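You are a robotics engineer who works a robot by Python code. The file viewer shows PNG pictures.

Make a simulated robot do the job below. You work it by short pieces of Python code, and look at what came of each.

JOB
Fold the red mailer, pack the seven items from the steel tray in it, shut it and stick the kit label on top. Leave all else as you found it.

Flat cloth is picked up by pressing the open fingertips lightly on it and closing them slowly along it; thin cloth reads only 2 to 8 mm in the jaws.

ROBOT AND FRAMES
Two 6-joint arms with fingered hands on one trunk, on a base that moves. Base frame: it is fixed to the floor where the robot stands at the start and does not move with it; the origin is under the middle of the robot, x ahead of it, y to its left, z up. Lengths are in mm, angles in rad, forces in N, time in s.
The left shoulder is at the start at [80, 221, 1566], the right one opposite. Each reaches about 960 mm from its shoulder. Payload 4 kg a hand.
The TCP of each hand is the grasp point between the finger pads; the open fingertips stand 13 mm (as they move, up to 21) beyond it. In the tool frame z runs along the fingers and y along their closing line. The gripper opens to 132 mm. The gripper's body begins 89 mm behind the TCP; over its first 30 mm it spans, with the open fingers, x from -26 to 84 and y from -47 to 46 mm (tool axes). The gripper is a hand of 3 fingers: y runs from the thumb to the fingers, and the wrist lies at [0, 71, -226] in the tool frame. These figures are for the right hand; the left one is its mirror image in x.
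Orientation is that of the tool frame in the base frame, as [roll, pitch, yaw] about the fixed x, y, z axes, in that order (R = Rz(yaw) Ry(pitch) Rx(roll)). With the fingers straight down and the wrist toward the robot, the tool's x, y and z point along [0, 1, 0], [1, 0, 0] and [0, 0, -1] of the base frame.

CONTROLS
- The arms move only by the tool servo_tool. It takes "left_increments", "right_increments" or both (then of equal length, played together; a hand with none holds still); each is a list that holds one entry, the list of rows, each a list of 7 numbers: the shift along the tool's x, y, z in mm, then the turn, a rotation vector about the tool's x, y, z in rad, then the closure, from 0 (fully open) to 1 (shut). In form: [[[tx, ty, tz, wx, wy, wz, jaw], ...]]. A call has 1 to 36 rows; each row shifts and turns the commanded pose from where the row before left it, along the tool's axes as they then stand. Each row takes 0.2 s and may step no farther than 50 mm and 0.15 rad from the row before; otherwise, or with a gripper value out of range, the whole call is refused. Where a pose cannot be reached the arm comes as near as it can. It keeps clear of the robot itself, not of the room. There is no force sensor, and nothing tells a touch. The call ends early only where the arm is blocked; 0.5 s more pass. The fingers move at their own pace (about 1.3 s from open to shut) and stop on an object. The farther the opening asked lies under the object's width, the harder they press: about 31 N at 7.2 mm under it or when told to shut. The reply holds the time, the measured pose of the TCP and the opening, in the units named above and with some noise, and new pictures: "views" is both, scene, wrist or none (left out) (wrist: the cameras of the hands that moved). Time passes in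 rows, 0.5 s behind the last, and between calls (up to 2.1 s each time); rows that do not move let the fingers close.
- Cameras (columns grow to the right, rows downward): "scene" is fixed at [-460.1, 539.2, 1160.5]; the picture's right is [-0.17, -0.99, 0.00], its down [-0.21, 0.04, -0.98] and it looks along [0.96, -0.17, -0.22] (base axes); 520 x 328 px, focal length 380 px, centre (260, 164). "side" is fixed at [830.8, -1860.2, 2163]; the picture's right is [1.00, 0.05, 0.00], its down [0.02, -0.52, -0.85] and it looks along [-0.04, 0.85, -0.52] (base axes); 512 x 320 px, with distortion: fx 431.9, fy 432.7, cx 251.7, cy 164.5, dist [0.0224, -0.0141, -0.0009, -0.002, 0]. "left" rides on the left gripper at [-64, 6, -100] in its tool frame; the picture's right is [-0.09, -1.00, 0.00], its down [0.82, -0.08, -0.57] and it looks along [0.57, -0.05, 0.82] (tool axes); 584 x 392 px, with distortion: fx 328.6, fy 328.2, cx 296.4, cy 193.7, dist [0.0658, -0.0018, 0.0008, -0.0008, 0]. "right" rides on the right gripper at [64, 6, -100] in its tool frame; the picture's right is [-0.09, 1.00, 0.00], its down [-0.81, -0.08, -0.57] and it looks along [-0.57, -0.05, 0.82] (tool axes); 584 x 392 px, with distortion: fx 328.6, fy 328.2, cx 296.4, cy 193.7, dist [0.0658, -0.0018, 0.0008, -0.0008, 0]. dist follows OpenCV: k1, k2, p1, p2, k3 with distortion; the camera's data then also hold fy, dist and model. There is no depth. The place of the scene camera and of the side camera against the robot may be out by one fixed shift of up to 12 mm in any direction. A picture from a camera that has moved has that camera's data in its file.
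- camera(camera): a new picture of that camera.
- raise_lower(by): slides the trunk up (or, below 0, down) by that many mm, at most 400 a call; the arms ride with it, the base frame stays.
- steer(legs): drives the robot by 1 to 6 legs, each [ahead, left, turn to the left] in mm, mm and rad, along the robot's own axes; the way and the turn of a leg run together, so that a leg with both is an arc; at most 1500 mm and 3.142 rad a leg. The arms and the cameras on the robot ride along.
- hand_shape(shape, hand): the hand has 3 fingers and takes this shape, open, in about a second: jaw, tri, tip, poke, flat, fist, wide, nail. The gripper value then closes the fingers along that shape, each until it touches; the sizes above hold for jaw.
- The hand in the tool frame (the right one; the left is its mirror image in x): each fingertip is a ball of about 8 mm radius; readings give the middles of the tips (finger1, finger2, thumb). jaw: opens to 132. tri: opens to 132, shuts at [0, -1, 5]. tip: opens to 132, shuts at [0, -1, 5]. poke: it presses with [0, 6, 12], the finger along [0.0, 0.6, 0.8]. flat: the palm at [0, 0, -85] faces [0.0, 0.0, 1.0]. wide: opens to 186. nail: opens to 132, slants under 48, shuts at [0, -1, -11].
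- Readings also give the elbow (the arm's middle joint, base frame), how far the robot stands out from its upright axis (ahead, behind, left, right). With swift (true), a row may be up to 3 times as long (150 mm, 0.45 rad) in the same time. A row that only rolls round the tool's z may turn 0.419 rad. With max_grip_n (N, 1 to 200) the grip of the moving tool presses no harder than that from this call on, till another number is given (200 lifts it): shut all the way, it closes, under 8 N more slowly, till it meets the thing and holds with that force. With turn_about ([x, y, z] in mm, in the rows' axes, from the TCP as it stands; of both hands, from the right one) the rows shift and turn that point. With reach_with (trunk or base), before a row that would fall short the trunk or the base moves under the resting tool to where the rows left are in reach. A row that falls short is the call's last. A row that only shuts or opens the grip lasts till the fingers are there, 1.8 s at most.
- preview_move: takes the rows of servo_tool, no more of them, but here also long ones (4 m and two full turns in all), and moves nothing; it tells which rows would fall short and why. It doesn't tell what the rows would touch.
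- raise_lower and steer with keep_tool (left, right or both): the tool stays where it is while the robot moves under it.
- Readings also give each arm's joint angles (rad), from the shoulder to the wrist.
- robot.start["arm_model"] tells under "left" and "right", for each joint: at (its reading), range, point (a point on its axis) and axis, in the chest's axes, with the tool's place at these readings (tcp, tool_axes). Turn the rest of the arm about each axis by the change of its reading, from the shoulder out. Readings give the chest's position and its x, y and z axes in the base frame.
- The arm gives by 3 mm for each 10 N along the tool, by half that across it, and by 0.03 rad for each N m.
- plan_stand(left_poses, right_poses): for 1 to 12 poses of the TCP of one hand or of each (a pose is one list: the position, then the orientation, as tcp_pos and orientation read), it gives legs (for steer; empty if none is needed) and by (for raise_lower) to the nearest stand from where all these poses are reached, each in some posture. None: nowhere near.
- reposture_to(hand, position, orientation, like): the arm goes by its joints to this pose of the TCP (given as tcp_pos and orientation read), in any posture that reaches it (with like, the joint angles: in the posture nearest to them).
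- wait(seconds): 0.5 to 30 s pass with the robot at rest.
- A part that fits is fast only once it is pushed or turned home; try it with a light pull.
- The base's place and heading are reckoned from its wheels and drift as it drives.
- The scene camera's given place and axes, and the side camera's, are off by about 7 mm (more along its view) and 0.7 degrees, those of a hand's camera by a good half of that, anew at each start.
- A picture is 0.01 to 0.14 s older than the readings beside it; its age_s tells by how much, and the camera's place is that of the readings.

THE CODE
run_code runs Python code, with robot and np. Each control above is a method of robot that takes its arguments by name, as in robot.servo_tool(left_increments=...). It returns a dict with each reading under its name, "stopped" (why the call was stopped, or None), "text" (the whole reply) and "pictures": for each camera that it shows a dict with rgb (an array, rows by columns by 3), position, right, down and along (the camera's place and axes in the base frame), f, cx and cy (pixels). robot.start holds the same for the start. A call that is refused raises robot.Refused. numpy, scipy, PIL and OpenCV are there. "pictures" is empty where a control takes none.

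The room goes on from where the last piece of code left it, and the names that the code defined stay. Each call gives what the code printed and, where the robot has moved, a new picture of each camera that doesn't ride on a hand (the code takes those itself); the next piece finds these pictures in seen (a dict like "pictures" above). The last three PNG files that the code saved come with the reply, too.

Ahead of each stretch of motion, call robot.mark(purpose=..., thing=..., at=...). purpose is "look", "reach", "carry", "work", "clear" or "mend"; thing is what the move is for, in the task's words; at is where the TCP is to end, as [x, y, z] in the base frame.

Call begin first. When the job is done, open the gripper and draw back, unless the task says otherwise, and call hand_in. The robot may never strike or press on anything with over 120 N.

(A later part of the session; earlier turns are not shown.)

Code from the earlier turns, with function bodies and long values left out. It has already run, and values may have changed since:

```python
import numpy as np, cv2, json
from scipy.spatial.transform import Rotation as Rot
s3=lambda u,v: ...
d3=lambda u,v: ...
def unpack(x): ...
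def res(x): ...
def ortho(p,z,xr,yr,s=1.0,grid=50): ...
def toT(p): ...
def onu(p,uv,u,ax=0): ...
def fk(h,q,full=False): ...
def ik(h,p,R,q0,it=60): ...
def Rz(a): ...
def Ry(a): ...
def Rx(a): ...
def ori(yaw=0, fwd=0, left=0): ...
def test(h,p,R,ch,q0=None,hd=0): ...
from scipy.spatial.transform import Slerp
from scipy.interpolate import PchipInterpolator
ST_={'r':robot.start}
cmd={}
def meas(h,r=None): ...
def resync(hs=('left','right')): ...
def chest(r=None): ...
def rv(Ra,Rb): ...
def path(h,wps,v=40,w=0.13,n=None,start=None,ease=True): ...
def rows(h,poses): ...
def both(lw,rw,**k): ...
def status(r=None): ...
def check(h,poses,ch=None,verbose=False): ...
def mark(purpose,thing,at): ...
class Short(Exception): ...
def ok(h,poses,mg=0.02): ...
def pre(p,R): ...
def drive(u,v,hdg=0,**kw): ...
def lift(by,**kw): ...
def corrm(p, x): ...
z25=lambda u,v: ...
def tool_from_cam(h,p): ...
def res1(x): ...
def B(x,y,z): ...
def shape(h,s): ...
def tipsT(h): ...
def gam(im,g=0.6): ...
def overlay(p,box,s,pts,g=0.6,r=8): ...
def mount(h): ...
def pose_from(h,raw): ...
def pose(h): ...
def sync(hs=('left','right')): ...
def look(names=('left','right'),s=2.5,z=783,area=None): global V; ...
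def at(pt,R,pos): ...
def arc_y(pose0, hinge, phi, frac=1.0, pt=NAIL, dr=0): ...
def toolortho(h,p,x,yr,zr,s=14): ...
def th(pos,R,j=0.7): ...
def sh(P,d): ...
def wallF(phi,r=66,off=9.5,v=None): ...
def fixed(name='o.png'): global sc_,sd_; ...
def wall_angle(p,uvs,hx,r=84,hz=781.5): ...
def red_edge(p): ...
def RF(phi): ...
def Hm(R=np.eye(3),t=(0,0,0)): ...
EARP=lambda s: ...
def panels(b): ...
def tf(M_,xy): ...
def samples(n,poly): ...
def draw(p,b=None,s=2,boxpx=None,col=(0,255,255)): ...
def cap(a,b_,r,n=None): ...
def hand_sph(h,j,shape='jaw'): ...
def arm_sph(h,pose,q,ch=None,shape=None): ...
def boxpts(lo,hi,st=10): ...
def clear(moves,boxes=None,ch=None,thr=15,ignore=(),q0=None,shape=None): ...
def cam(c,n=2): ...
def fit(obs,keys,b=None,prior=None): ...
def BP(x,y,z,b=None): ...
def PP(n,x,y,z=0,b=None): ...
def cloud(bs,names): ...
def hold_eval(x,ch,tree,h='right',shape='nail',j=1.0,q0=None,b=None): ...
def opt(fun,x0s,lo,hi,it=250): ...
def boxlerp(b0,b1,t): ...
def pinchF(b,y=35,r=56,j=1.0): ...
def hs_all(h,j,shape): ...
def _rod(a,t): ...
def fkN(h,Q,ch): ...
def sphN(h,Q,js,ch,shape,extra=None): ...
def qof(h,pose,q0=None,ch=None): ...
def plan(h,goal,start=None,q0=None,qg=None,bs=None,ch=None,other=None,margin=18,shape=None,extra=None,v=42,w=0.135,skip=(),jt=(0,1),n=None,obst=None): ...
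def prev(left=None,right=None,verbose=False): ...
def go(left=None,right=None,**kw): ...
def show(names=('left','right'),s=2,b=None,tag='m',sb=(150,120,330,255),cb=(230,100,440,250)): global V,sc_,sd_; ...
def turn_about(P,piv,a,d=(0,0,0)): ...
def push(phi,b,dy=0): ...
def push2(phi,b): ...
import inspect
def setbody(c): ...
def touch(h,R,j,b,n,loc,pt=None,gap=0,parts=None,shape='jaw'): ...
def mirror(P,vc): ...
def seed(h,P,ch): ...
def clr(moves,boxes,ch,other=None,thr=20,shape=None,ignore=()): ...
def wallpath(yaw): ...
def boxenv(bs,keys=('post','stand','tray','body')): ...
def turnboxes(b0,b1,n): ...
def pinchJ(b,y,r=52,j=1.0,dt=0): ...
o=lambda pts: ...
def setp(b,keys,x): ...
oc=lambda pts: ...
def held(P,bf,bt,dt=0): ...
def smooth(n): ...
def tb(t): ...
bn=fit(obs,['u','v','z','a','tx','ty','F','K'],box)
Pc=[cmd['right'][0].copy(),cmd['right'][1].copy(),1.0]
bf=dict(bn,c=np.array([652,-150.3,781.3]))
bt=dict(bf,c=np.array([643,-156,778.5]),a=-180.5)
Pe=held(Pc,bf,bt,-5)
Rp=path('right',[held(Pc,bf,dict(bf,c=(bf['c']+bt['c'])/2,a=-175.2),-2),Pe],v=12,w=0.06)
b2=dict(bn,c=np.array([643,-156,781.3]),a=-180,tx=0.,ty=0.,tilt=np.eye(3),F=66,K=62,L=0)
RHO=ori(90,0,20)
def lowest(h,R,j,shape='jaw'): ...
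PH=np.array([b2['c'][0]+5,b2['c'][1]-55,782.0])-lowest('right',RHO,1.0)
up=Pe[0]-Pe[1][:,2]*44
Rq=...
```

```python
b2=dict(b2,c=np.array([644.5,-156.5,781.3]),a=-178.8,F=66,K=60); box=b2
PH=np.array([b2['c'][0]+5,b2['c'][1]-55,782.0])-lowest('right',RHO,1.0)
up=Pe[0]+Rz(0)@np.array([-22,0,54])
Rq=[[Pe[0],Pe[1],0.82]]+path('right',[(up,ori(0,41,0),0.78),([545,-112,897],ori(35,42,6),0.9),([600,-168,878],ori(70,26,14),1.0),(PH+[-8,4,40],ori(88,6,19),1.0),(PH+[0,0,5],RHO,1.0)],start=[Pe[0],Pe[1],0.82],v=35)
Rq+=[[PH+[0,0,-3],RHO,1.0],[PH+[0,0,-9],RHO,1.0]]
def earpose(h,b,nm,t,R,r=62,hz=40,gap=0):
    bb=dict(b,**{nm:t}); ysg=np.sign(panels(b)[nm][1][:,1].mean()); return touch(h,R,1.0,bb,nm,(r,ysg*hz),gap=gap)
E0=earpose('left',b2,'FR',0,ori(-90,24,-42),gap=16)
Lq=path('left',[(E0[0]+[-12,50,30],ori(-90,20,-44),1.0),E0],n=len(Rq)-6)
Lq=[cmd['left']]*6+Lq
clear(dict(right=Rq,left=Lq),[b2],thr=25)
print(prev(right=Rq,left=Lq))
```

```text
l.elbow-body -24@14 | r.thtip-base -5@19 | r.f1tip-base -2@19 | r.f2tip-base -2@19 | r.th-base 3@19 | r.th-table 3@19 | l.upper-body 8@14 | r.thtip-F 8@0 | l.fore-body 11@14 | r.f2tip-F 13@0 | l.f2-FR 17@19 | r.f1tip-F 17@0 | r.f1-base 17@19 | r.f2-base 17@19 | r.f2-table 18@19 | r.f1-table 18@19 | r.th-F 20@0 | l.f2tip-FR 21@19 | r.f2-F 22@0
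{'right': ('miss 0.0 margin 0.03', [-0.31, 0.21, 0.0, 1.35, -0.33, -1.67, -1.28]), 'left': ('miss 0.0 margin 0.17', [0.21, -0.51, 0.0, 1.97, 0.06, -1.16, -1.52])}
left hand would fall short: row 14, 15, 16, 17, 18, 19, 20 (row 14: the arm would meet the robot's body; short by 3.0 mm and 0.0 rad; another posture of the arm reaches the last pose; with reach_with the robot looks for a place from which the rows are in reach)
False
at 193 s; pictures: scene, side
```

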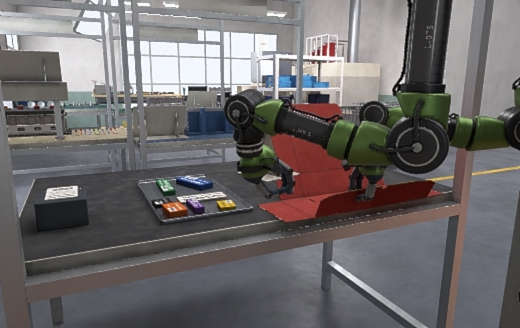

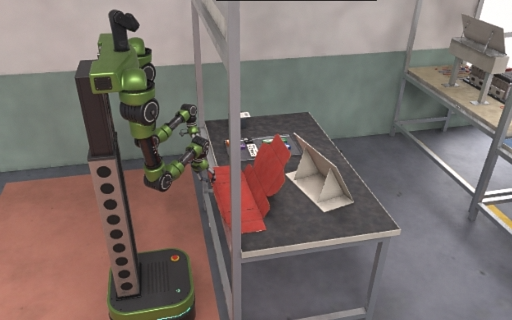

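```python
def jpath(h,wps,start=None,q0=None,v=42,w=0.135,ch=None,n=None,ease=True):
    c,Rch=ch or chest(); cur=start or cmd[h]; K=[cur]+[list(p) for p in wps]
    q=np.array(q0 if q0 is not None else ST_['r'][h+'_joint angles'],float); Q=[]
    for a,P in zip([cur]+K[:-1],K):
        for t in (np.linspace(0,1,6)[1:] if Q else [1]):
            R_=Slerp([0,1],Rot.from_matrix([a[1],P[1]]))(t).as_matrix(); q,ep,er=ik(h,Rch.T@(a[0]+(P[0]-a[0])*t-c),Rch.T@R_,q,200)
        if ep>0.5 or er>0.01: print('jpath: waypoint missed',P[0].round(),round(ep,1),round(er,3))
        Q.append(q)
    Q=np.array(Q); d=[max(np.linalg.norm(b[0]-a[0])/v,np.linalg.norm(rv(a[1],b[1]))/w,1e-2) for a,b in zip(K,K[1:])]; s=np.r_[0,np.cumsum(d)]
    fq=PchipInterpolator(s,Q) if len(K)>2 else (lambda t:Q[0]+np.outer(t/s[-1],Q[1]-Q[0]))
    ts=np.linspace(0,s[-1],80); D=[]
    for t,q in zip(ts,fq(ts)):
        p,R=fk(h,q)[:2]; D.append([Rch@p+c,Rch@R,float(np.interp(t,s,[k[2] for k in K]))])
    e=np.r_[0,np.cumsum([max(np.linalg.norm(b[0]-a[0])/v,np.linalg.norm(rv(a[1],b[1]))/w,abs(b[2]-a[2])/0.16,1e-5) for a,b in zip(D,D[1:])])]
    N=n or int(np.ceil(e[-1]))+(1 if ease and e[-1]>1.5 else 0); wt=np.ones(N)
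    if ease and N>2: wt[0]=wt[-1]=0.5
    tt=np.interp(np.cumsum(wt)/wt.sum()*e[-1],e,ts); out=[]
    for t,q in zip(tt,fq(tt)):
        p,R=fk(h,q)[:2]; out.append([Rch@p+c,Rch@R,float(np.interp(t,s,[k[2] for k in K]))])
    out[-1]=[np.array(K[-1][0],float),K[-1][1],K[-1][2]]
    return out
for fw,lf in ((22,-20),(18,-25),(20,-12)):
    E0=earpose('left',b2,'FR',0,ori(-90,fw,lf),gap=14)
    Lq=jpath('left',[E0]); print(fw,lf,len(Lq),E0[0].round())
    clear(dict(left=Lq,right=[Rq[-1]]),[b2],thr=25,ignore=('base',),q0=dict(right=[-0.31, 0.21, 0.0, 1.35, -0.33, -1.67, -1.28]))
```

```text
22 -20 7 [492.  40. 805.]
l.f2-FR 1@4 | r.th-table 3@0 | l.f2tip-FR 6@4 | l.elbow-body 18@2 | r.f1-table 18@6 | r.f2-table 18@6 | l.f1-FR 21@3 | l.f1tip-FR 23@3
{'left': ('miss 0.0 margin 0.20', [-0.22, -0.49, 0.0, 2.03, -0.44, -1.34, -1.1]), 'right': ('miss 0.0 margin 0.34', [-0.31, 0.21, 0.0, 1.35, -0.33, -1.67, -1.28])}
18 -25 6 [489.  40. 804.]
l.f2-FR 1@3 | l.f2tip-FR 2@3 | r.th-table 3@0 | l.elbow-body 16@2 | r.f1-table 18@5 | r.f2-table 18@5 | l.f1-FR 21@3 | l.f1tip-FR 23@3
{'left': ('miss 0.0 margin 0.20', [-0.1, -0.47, 0.0, 2.02, -0.31, -1.35, -1.26]), 'right': ('miss 0.0 margin 0.34', [-0.31, 0.21, 0.0, 1.35, -0.33, -1.67, -1.28])}
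20 -12 8 [491.  39. 805.]
l.f2-FR 1@4 | r.th-table 3@0 | l.f2tip-FR 6@4 | r.f1-table 18@7 | r.f2-table 18@7 | l.f1-FR 23@4 | l.elbow-body 23@3
{'left': ('miss 0.0 margin 0.19', [-0.35, -0.45, 0.0, 2.01, -0.57, -1.48, -1.03]), 'right': ('miss 0.0 margin 0.34', [-0.31, 0.21, 0.0, 1.35, -0.33, -1.67, -1.28])}
at 193 s; pictures: none, as the robot has not moved
```

```python
E0=earpose('left',b2,'FR',0,ori(-90,20,-18),gap=14)
Lq=jpath('left',[[E0[0]+[-6,62,42],ori(-90,14,-26),1.0],E0],v=30); print(len(Lq))
Lq=[cmd['left']]*(len(Rq)-len(Lq)-1)+Lq
clear(dict(right=Rq,left=Lq),[b2],thr=22)
if prev(right=Rq,left=Lq):
    mark('reach','red mailer: hold the base down, left hand to the near left ear',PH)
    go(right=Rq,left=Lq,quiet=False,tol=16)
    show(names=('left','right'))
```

```text
8
r.thtip-base -5@19 | l.elbow-body -2@13 | r.f1tip-base -2@19 | r.f2tip-base -2@19 | r.th-base 3@19 | r.th-table 3@19 | l.f2tip-FR 8@16 | r.thtip-F 8@0 | l.f2-FR 9@16 | r.f2tip-F 13@0 | r.f1tip-F 17@0 | r.f1-base 17@19 | r.f2-base 17@19 | r.f2-table 18@19 | r.f1-table 18@19 | r.th-F 20@0
{'right': ('miss 0.0 margin 0.03', [-0.31, 0.21, 0.0, 1.35, -0.33, -1.67, -1.28]), 'left': ('miss 0.0 margin 0.17', [-0.24, -0.47, 0.0, 2.02, -0.47, -1.4, -1.11])}
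left hand would fall short: row 15, 16, 17, 18, 19 (row 15: the arm would meet the robot's body; short by 5.0 mm and 0.017 rad; another posture of the arm reaches the last pose; with reach_with the robot looks for a place from which the rows are in reach)
at 193 s; pictures: scene, side
```

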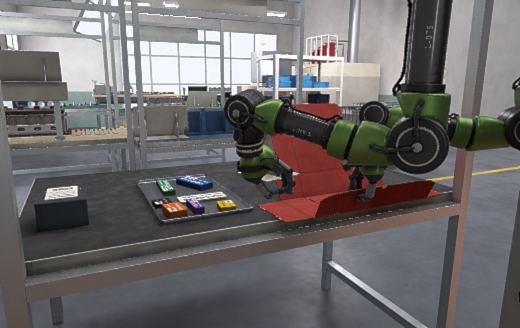

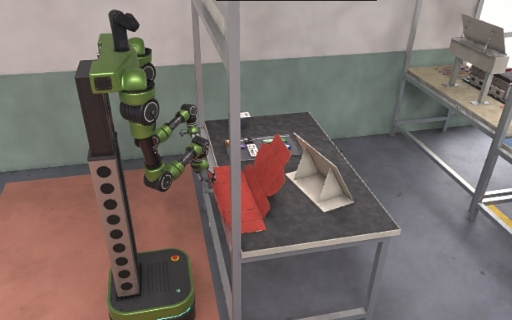

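```python
best=None
for dv,dz,fw,lf in ((25,55,14,-14),(35,45,10,-14),(20,60,16,-18),(40,40,10,-20)):
    Lq=jpath('left',[[E0[0]+[-8,dv,dz],ori(-90,fw,lf),1.0],E0],v=34); print(dv,dz,fw,lf,len(Lq))
    clear(dict(left=Lq,right=[Rq[-1]]),[b2],thr=22,ignore=('base',),q0=dict(right=[-0.31, 0.21, 0.0, 1.35, -0.33, -1.67, -1.28]))
```

```text
25 55 14 -14 9
r.th-table 3@0 | l.f2tip-FR 7@6 | l.f2-FR 11@7 | r.f1-table 18@8 | r.f2-table 18@8 | l.elbow-body 20@2 | l.thtip-FR 21@6
{'left': ('miss 0.0 margin 0.17', [-0.24, -0.47, 0.0, 2.02, -0.47, -1.4, -1.11]), 'right': ('miss 0.0 margin 0.34', [-0.31, 0.21, 0.0, 1.35, -0.33, -1.67, -1.28])}
35 45 10 -14 9
r.th-table 3@0 | l.f2-FR 12@7 | l.f2tip-FR 13@6 | r.f1-table 18@8 | r.f2-table 18@8
{'left': ('miss 0.0 margin 0.17', [-0.24, -0.47, 0.0, 2.02, -0.47, -1.4, -1.11]), 'right': ('miss 0.0 margin 0.34', [-0.31, 0.21, 0.0, 1.35, -0.33, -1.67, -1.28])}
20 60 16 -18 9
l.f2tip-FR 0@6 | r.th-table 3@0 | l.f2-FR 8@7 | l.thtip-FR 13@6 | l.elbow-body 13@2 | r.f1-table 18@8 | r.f2-table 18@8
{'left': ('miss 0.0 margin 0.18', [-0.24, -0.47, 0.0, 2.02, -0.47, -1.4, -1.11]), 'right': ('miss 0.0 margin 0.34', [-0.31, 0.21, 0.0, 1.35, -0.33, -1.67, -1.28])}
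40 40 10 -20 7
r.th-table 3@0 | l.f2-FR 12@5 | l.elbow-body 13@2 | l.f2tip-FR 14@4 | r.f1-table 18@6 | r.f2-table 18@6
{'left': ('miss 0.0 margin 0.18', [-0.24, -0.47, 0.0, 2.02, -0.47, -1.4, -1.11]), 'right': ('miss 0.0 margin 0.34', [-0.31, 0.21, 0.0, 1.35, -0.33, -1.67, -1.28])}
at 193 s; pictures: none, as the robot has not moved
```

```python
Lq=jpath('left',[[E0[0]+[-8,35,45],ori(-90,10,-14),1.0],E0],v=34)
Lq=[cmd['left']]*(len(Rq)-len(Lq)-1)+Lq
mark('reach','red mailer: hold the base down, left hand to the near left ear',PH)
go(right=Rq,left=Lq,quiet=False,tol=16)
show(names=('left','right'))
```

```text
{"left joints allow a turn about the tool's z of": [1.222, -2.967], "right joints allow a turn about the tool's z of": [0.698, -1.571]}
left [490.6  42.8 804.5] err [-0.2  3.  -0.3] rot [ 0.1  0.  -0.1] gap 0.0 q [-0.23 -0.48  0.    2.03 -0.46 -1.39 -1.12]
right [ 647.  -206.5  794. ] err [-2.5 -1.3  4.9] rot [ 0.3 -0.3 -0. ] gap 0.0 q [-0.31  0.19  0.    1.4  -0.33 -1.68 -1.28]
t 199.6 chest [ 136.8 -135.3 1422.9] stopped None
at 200 s; pictures: scene, side, m1.png, m2.png
```

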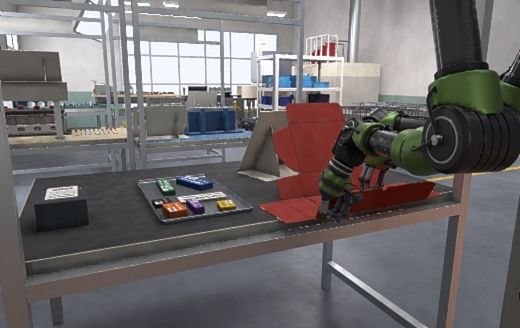

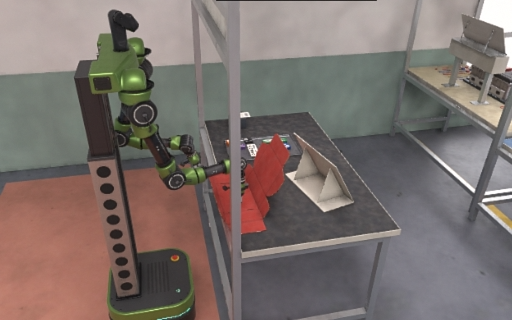

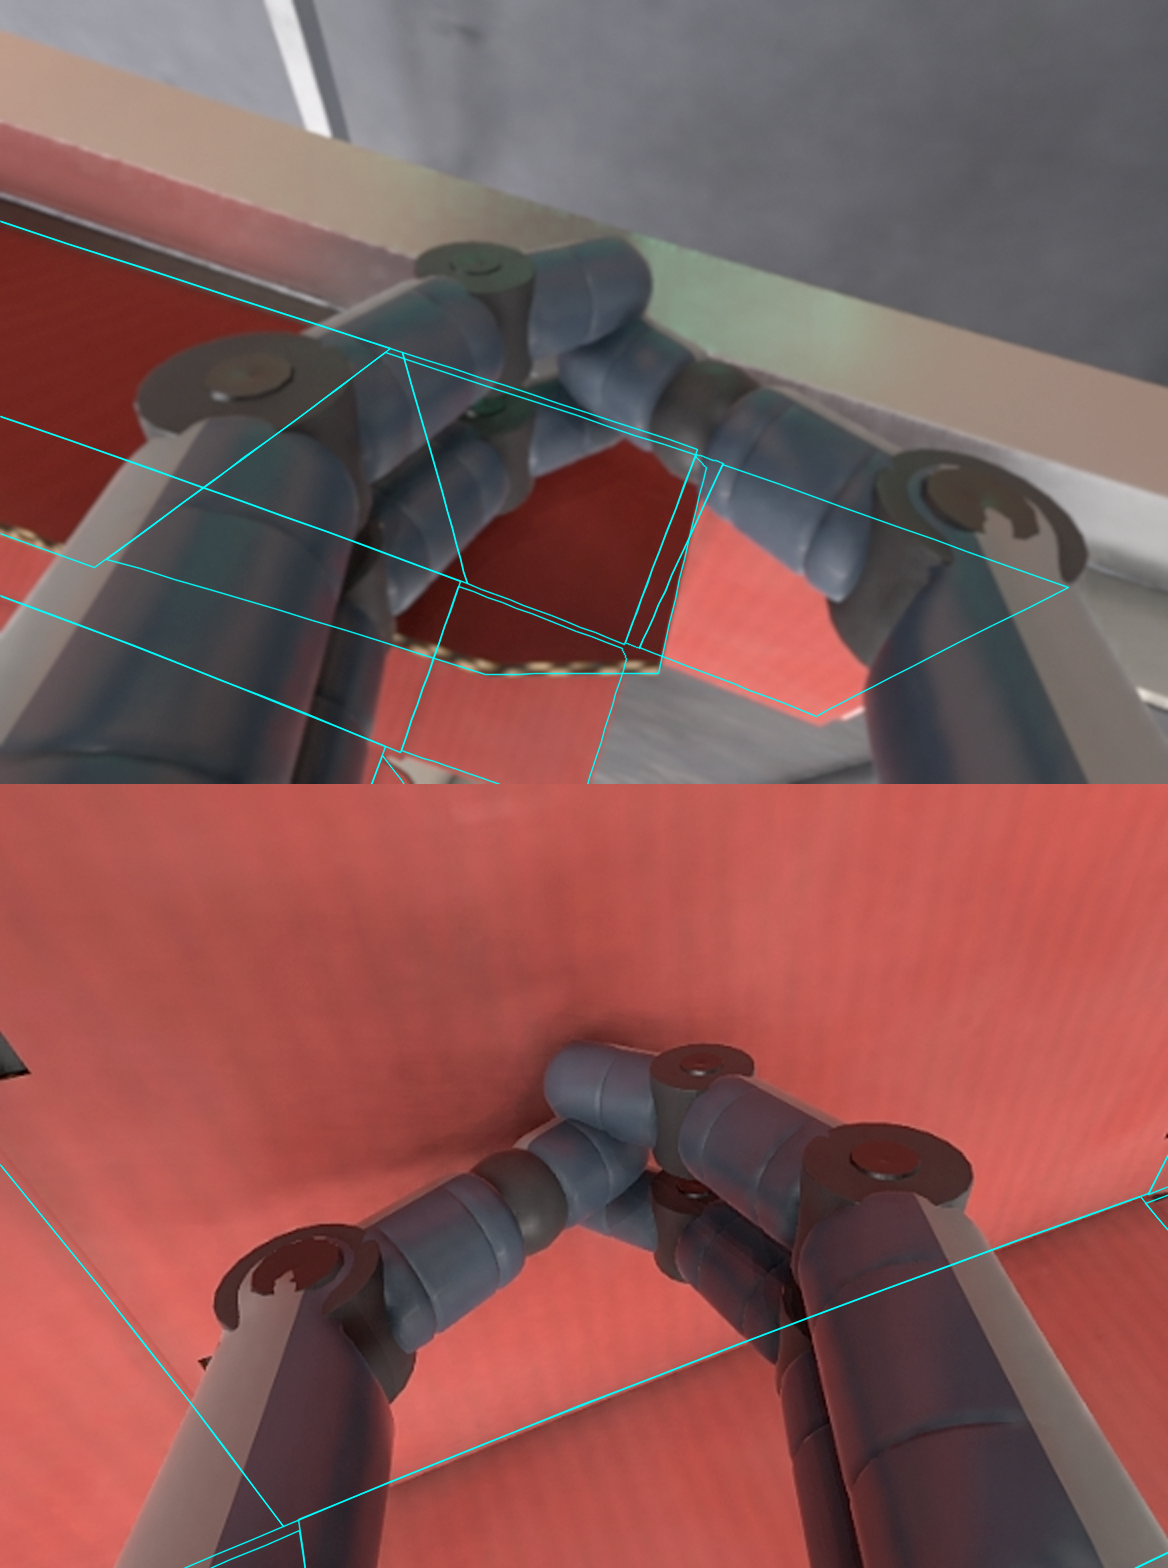

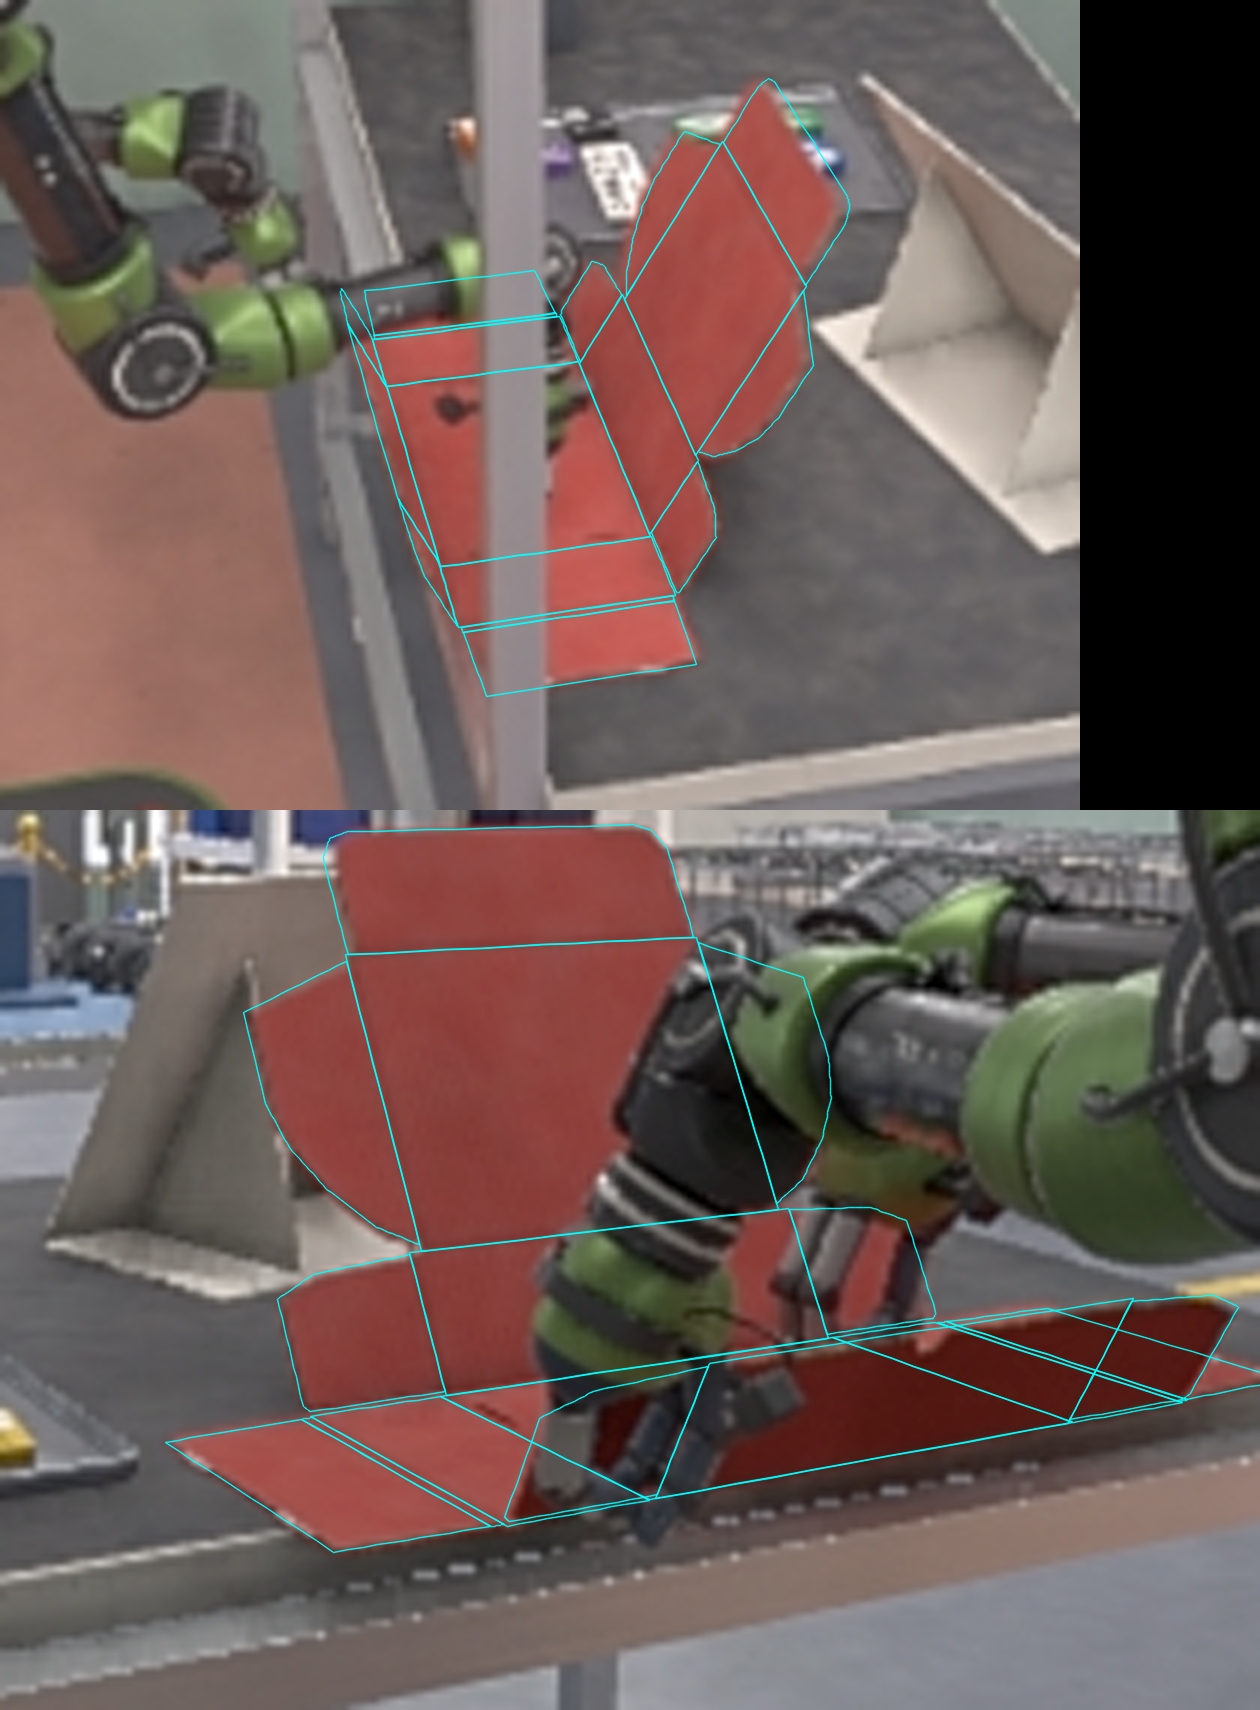

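```python
cmd['left'][0]=cmd['left'][0]+[-.5,2.7,0]; cmd['right'][0]=cmd['right'][0]+[-2,-1.7,1]
print(ST_['r']['left_fingertips'],ST_['r']['right_fingertips'])
TH_=[0,12,28,45,62,80,97,113,127,137,143]
def earF(h,b,nm,ts,sg=1):
    return [earpose(h,b,nm,t,ori(-90*sg,np.interp(t,[0,60,143],[20,10,2]),sg*np.interp(t,[0,60,143],[-18,-30,-46])),r=np.interp(t,[0,60,143],[62,60,58]),hz=np.interp(t,[0,60],[40,34])) for t in ts]
Lq=earF('left',b2,'FR',TH_); bs=[dict(b2,FR=t) for t in TH_]
print([p[0].round().tolist() for p in Lq])
clear(dict(left=Lq),bs,thr=25,ignore=('base',))
Rq=[[cmd['right'][0]+[0,0,-6],RHO,1.0]]
print(prev(left=Lq))
```

```text
[[-12.2, 0.9, 3.4], [11.8, 1.5, 3.6], [-0.7, -0.5, 0.6]] [[11.4, -0.3, 2.1], [-12.5, -0.1, 2.2], [-0.2, 0.8, 0.1]]
[[504.0, 40.0, 811.0], [512.0, 46.0, 813.0], [526.0, 51.0, 817.0], [546.0, 50.0, 824.0], [567.0, 39.0, 832.0], [584.0, 16.0, 839.0], [591.0, -7.0, 841.0], [592.0, -23.0, 841.0], [589.0, -37.0, 840.0], [586.0, -47.0, 838.0], [583.0, -52.0, 837.0]]
l.f1tip-FR 1@7 | l.f1-FR 1@6 | l.f2-FR 1@0 | r.th-table 4@0 | l.f2tip-FR 5@0 | l.thtip-FR 13@10 | l.th-FR 19@0 | r.f1-table 19@10 | r.f2-table 19@10 | l.f2-F 24@0
{'left': ('miss 0.0 margin 0.36', [-0.07, -0.05, 0.0, 1.72, 0.1, -1.64, -1.47])}
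True
at 200 s; pictures: scene, side
```

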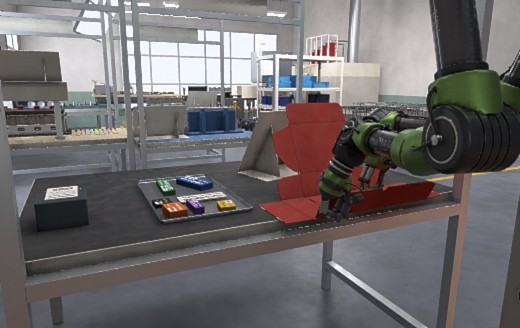

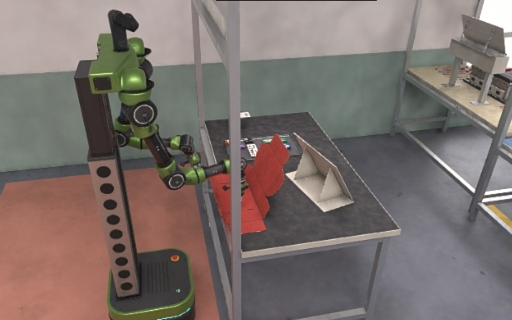

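```python
src=inspect.getsource(hand_sph).replace("y=G/2*(1-j)+8.5;","y=G/2*(1-j)+8.5-(np.interp(j,[.97,1],[0,7.5]) if shape=='jaw' else 0);").replace("zt=5 if shape!='nail'","zt=np.interp(j,[.97,1],[5,3]) if shape!='nail'").replace("[35,38,0,-30]","[48,38,0,-30]")
exec(src)
Lq=earF('left',b2,'FR',TH_); print([p[0].round().tolist() for p in Lq])
mark('work','red mailer: fold the near left ear in',Lq[-1][0])
go(left=[cmd['left']]+Lq,right=Rq,quiet=False,tol=18)
box=dict(b2,FR=140)
show(names=('left',))
```

```text
[[504.0, 40.0, 811.0], [512.0, 46.0, 813.0], [527.0, 51.0, 818.0], [547.0, 49.0, 825.0], [568.0, 37.0, 832.0], [584.0, 14.0, 839.0], [590.0, -9.0, 841.0], [590.0, -27.0, 841.0], [587.0, -41.0, 839.0], [583.0, -49.0, 837.0], [581.0, -54.0, 836.0]]
{"left joints allow a turn about the tool's z of": [1.396, -0.698], "right joints allow a turn about the tool's z of": [0.873, -1.571]}
left [579.9 -55.3 837.9] err [-0.8 -1.2  2.3] rot [-0.2 -0.  -0.1] gap 0.0 q [-0.08 -0.06  0.    1.74  0.1  -1.64 -1.46]
right [ 647.6 -205.4  795. ] err [ 0.1  1.5 10.9] rot [ 0.4 -0.4 -0.1] gap 0.0 q [-0.31  0.2   0.    1.39 -0.33 -1.68 -1.28]
t 202.7 chest [ 135.3 -131.7 1423.7] stopped None
at 203 s; pictures: scene, side, m1.png, m2.png
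```

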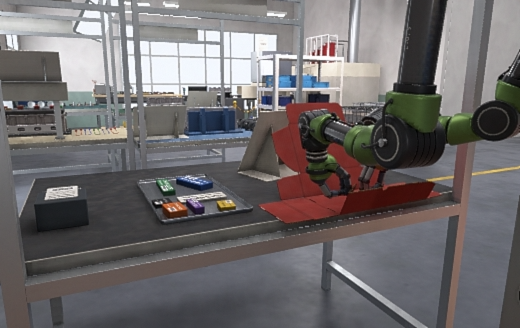

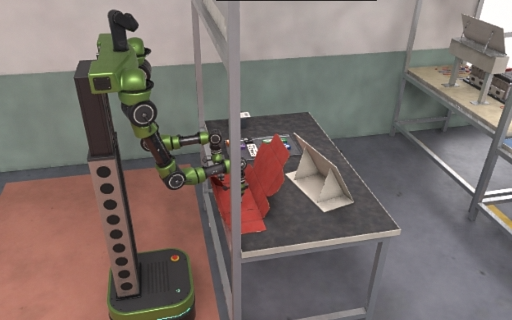

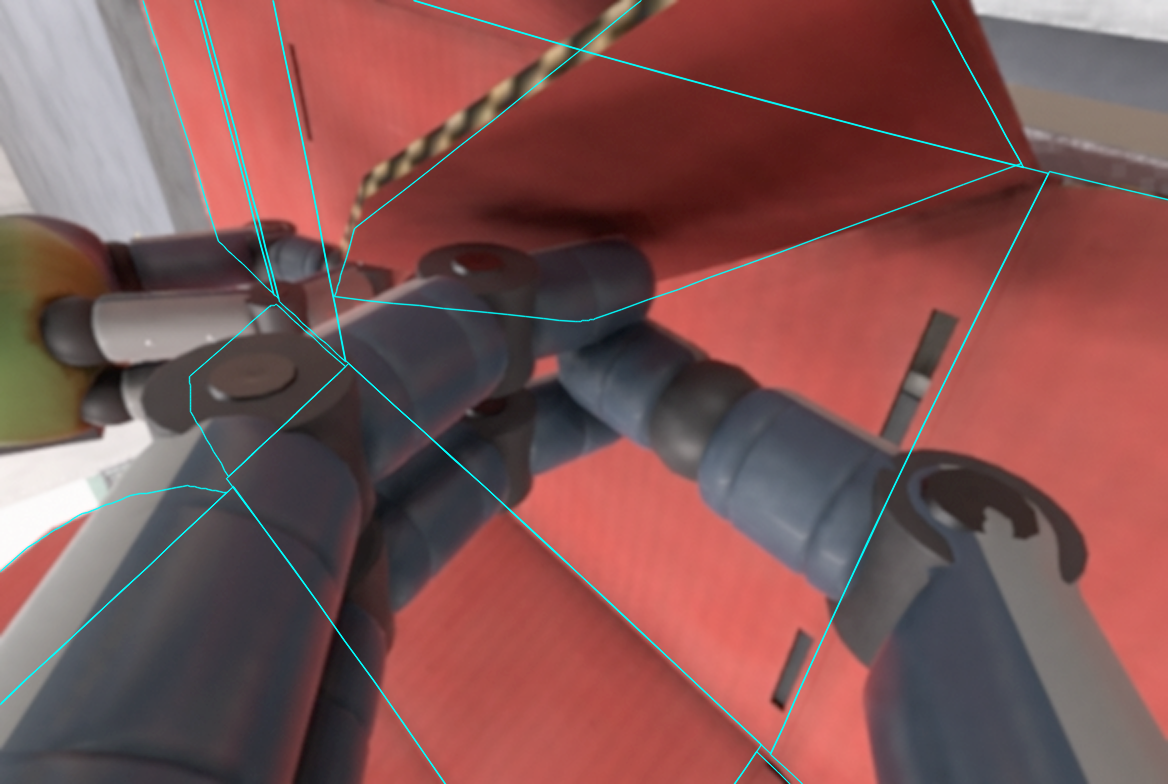

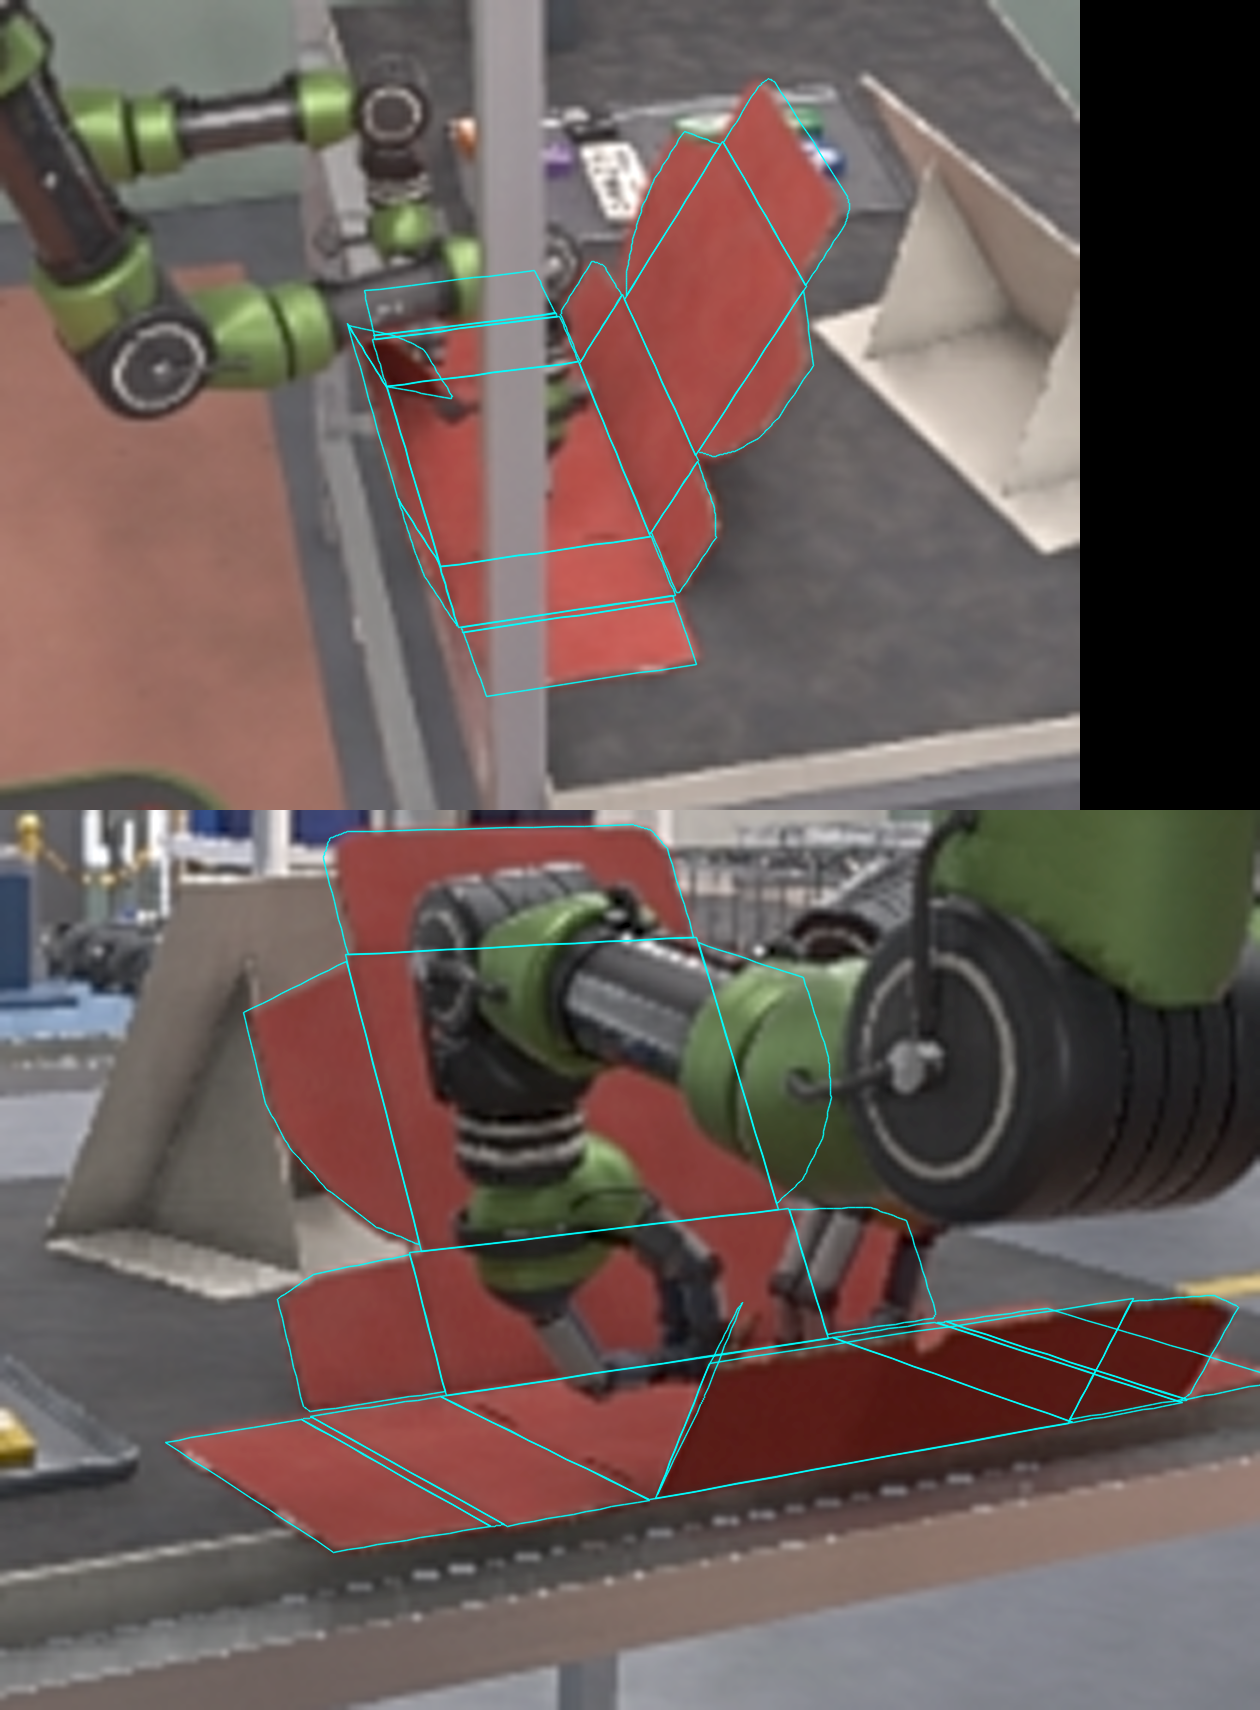

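```python
def earK(h,b,nm,ts,sg=1):
    return [earpose(h,b,nm,t,ori(-90*sg,np.interp(t,[0,40,90,143],[-2,-6,-4,4]),sg*np.interp(t,[0,60,143],[-44,-44,-48])),r=np.interp(t,[0,60,143],[64,60,58]),hz=np.interp(t,[0,60],[42,34])) for t in ts]
bq=dict(b2,FR=70)
Kq=earK('left',bq,'KR',TH_); print([p[0].round().tolist() for p in Kq])
Fb=earF('left',b2,'FR',[128,105,80])
K0=[Kq[0][0]+[8,6,0],Kq[0][1],1.0]
via=path('left',[([640,55,838],ori(-90,4,-40),1.0),([745,98,826],ori(-90,0,-44),1.0),([K0[0][0]-2,88,K0[0][2]+4],K0[1],1.0),K0],start=Fb[-1],v=44)
Lq=Fb+via+Kq; bs=[dict(b2,FR=t) for t in (128,105,80)]+[bq]*len(via)+[dict(bq,KR=t) for t in TH_]
print(len(via),[p[0].round().tolist() for p in via])
clear(dict(left=Lq),bs,thr=25,ignore=('base',))
clear(dict(left=via),[bq],thr=25,ignore=('base',))
print(prev(left=Lq))
```

```text
[[794.0, 50.0, 798.0], [778.0, 57.0, 805.0], [756.0, 58.0, 815.0], [733.0, 51.0, 826.0], [715.0, 35.0, 835.0], [702.0, 10.0, 842.0], [699.0, -11.0, 844.0], [700.0, -27.0, 844.0], [703.0, -39.0, 842.0], [707.0, -47.0, 840.0], [710.0, -52.0, 838.0]]
8 [[599.0, 27.0, 839.0], [631.0, 50.0, 838.0], [666.0, 70.0, 837.0], [703.0, 88.0, 833.0], [740.0, 98.0, 827.0], [782.0, 95.0, 812.0], [801.0, 80.0, 800.0], [802.0, 56.0, 798.0]]
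r.th-table -2@0 | l.f1tip-FR 1@0 | l.f1-FR 1@1 | l.f1-KR 1@11 | l.f2tip-KR 1@18 | l.f2-FR 1@2 | l.f2-KR 1@17 | l.f1tip-KR 4@16 | l.f2tip-FR 4@3 | l.th-table 4@11 | l.thtip-KR 6@17 | l.thtip-FR 9@0 | r.f1-table 10@0 | r.f2-table 10@0 | l.th-KR 20@21 | l.th-FR 24@0
{'left': ('miss 11.5 margin 0.00', [-0.04, 0.28, 0.0, 1.3, 0.13, -1.52, -1.48])}
r.th-table -2@0 | l.f1-FR 1@0 | l.f2-FR 2@0 | l.f2tip-FR 4@0 | l.th-table 4@7 | l.f1tip-FR 8@0 | l.f1-KR 10@7 | r.f1-table 10@0 | r.f2-table 10@0 | l.f1tip-KR 13@5 | l.thtip-FR 13@0 | l.f2tip-KR 17@4 | l.f2-KR 18@4 | l.thtip-KR 22@4
{'left': ('miss 12.2 margin 0.00', [0.12, 0.92, 0.0, 0.09, 0.07, -1.05, -1.75])}
left hand would fall short: row 10 (row 10: the arm is stretched; short by 7.0 mm and 0.0 rad; another posture of the arm reaches the last pose; with reach_with the robot looks for a place from which the rows are in reach)
False
at 203 s; pictures: scene, side
```

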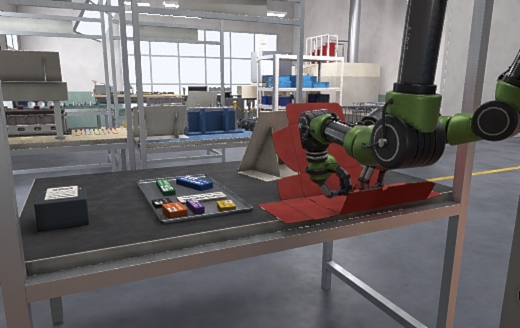

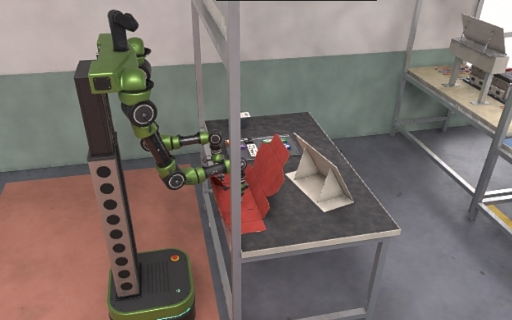

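```python
def earK(h,b,nm,ts,sg=1):
    return [earpose(h,b,nm,t,ori(-90*sg,np.interp(t,[0,40,90,143],[2,-5,-4,4]),sg*np.interp(t,[0,60,143],[-40,-42,-48])),r=np.interp(t,[0,60,143],[64,60,58]),hz=np.interp(t,[0,70],[56,34])) for t in ts]
Kq=earK('left',bq,'KR',TH_); print([p[0].round().tolist() for p in Kq])
K0=[Kq[0][0]+[6,5,2],Kq[0][1],1.0]
via=path('left',[([640,58,838],ori(-90,4,-38),1.0),([745,99,830],ori(-90,3,-40),1.0),([K0[0][0]-3,88,K0[0][2]+4],K0[1],1.0),K0],start=Fb[-1],v=44)
Lq=Fb+via+Kq; bs=[dict(b2,FR=t) for t in (128,105,80)]+[bq]*len(via)+[dict(bq,KR=t) for t in TH_]
print(len(via),[p[0].round().tolist() for p in via])
clear(dict(left=Lq),bs,thr=25,ignore=('base',))
clear(dict(left=via),[bq],thr=25,ignore=('base','FR'))
print(prev(left=Lq))
```

```text
[[796.0, 50.0, 813.0], [782.0, 56.0, 817.0], [760.0, 58.0, 824.0], [736.0, 51.0, 831.0], [716.0, 36.0, 837.0], [702.0, 11.0, 842.0], [699.0, -10.0, 844.0], [700.0, -27.0, 844.0], [703.0, -39.0, 842.0], [707.0, -47.0, 840.0], [710.0, -52.0, 838.0]]
8 [[599.0, 28.0, 839.0], [630.0, 52.0, 838.0], [663.0, 71.0, 837.0], [700.0, 89.0, 835.0], [737.0, 99.0, 831.0], [780.0, 95.0, 824.0], [800.0, 78.0, 817.0], [802.0, 55.0, 815.0]]
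r.th-table -2@0 | l.f1tip-FR 1@0 | l.f1-FR 1@1 | l.f1-KR 1@11 | l.f2tip-KR 1@18 | l.f2-FR 1@2 | l.f2-KR 1@17 | l.f2tip-FR 4@3 | l.f1tip-KR 5@16 | l.thtip-KR 6@17 | l.thtip-FR 9@0 | r.f1-table 10@0 | r.f2-table 10@0 | l.f1-DR 18@11 | l.f2-DR 18@12 | l.th-KR 20@21 | l.th-table 20@11 | l.th-FR 24@0
{'left': ('miss 0.0 margin 0.36', [-0.04, 0.28, 0.0, 1.3, 0.13, -1.52, -1.48])}
r.th-table -2@0 | l.f1-KR 7@7 | r.f1-table 10@0 | r.f2-table 10@0 | l.f1tip-KR 11@5 | l.f1-DR 19@7 | l.f2tip-KR 19@4 | l.f2-KR 20@4 | l.f2-DR 22@7 | l.th-table 22@7 | l.thtip-KR 24@5
{'left': ('miss 0.0 margin 0.37', [0.1, 0.67, 0.0, 0.64, 0.0, -1.29, -1.64])}
True
at 203 s; pictures: scene, side
```

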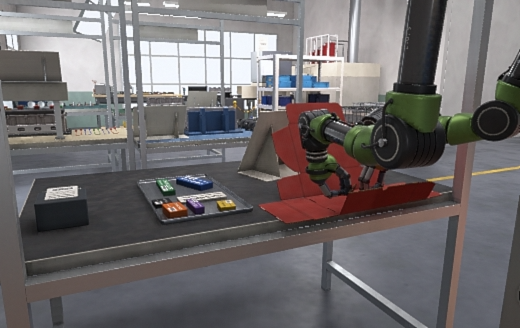

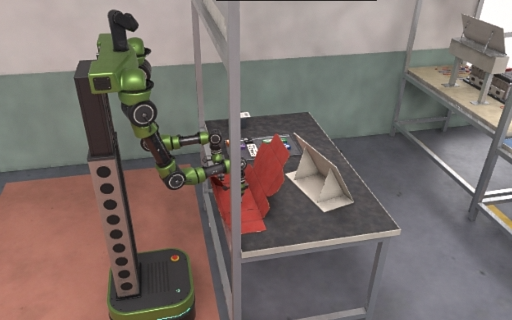

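```python
mark('reach','red mailer: far left ear',K0[0])
go(left=Fb+via,quiet=True,tol=18)
mark('work','red mailer: fold the far left ear in',Kq[-1][0])
go(left=Kq,quiet=False,tol=18)
box=dict(bq,KR=141)
show(names=('left',))
```

```text
{"left joints allow a turn about the tool's z of": [1.222, -0.349]}
{"left joints allow a turn about the tool's z of": [1.396, -1.222]}
left [711.5 -53.9 840.5] err [ 1.4 -1.8  2.6] rot [ 0.1 -0.2  0.1] gap 0.0 q [-0.04  0.26  0.    1.34  0.13 -1.54 -1.48]
right [ 650.  -207.6  790.9] err [ 2.5 -0.6  6.8] rot [-0.2 -0.6 -0.1] gap 0.0 q [-0.31  0.2   0.    1.38 -0.34 -1.68 -1.28]
t 208.1 chest [ 137.  -133.8 1424.2] stopped None
at 208 s; pictures: scene, side, m1.png, m2.png
```

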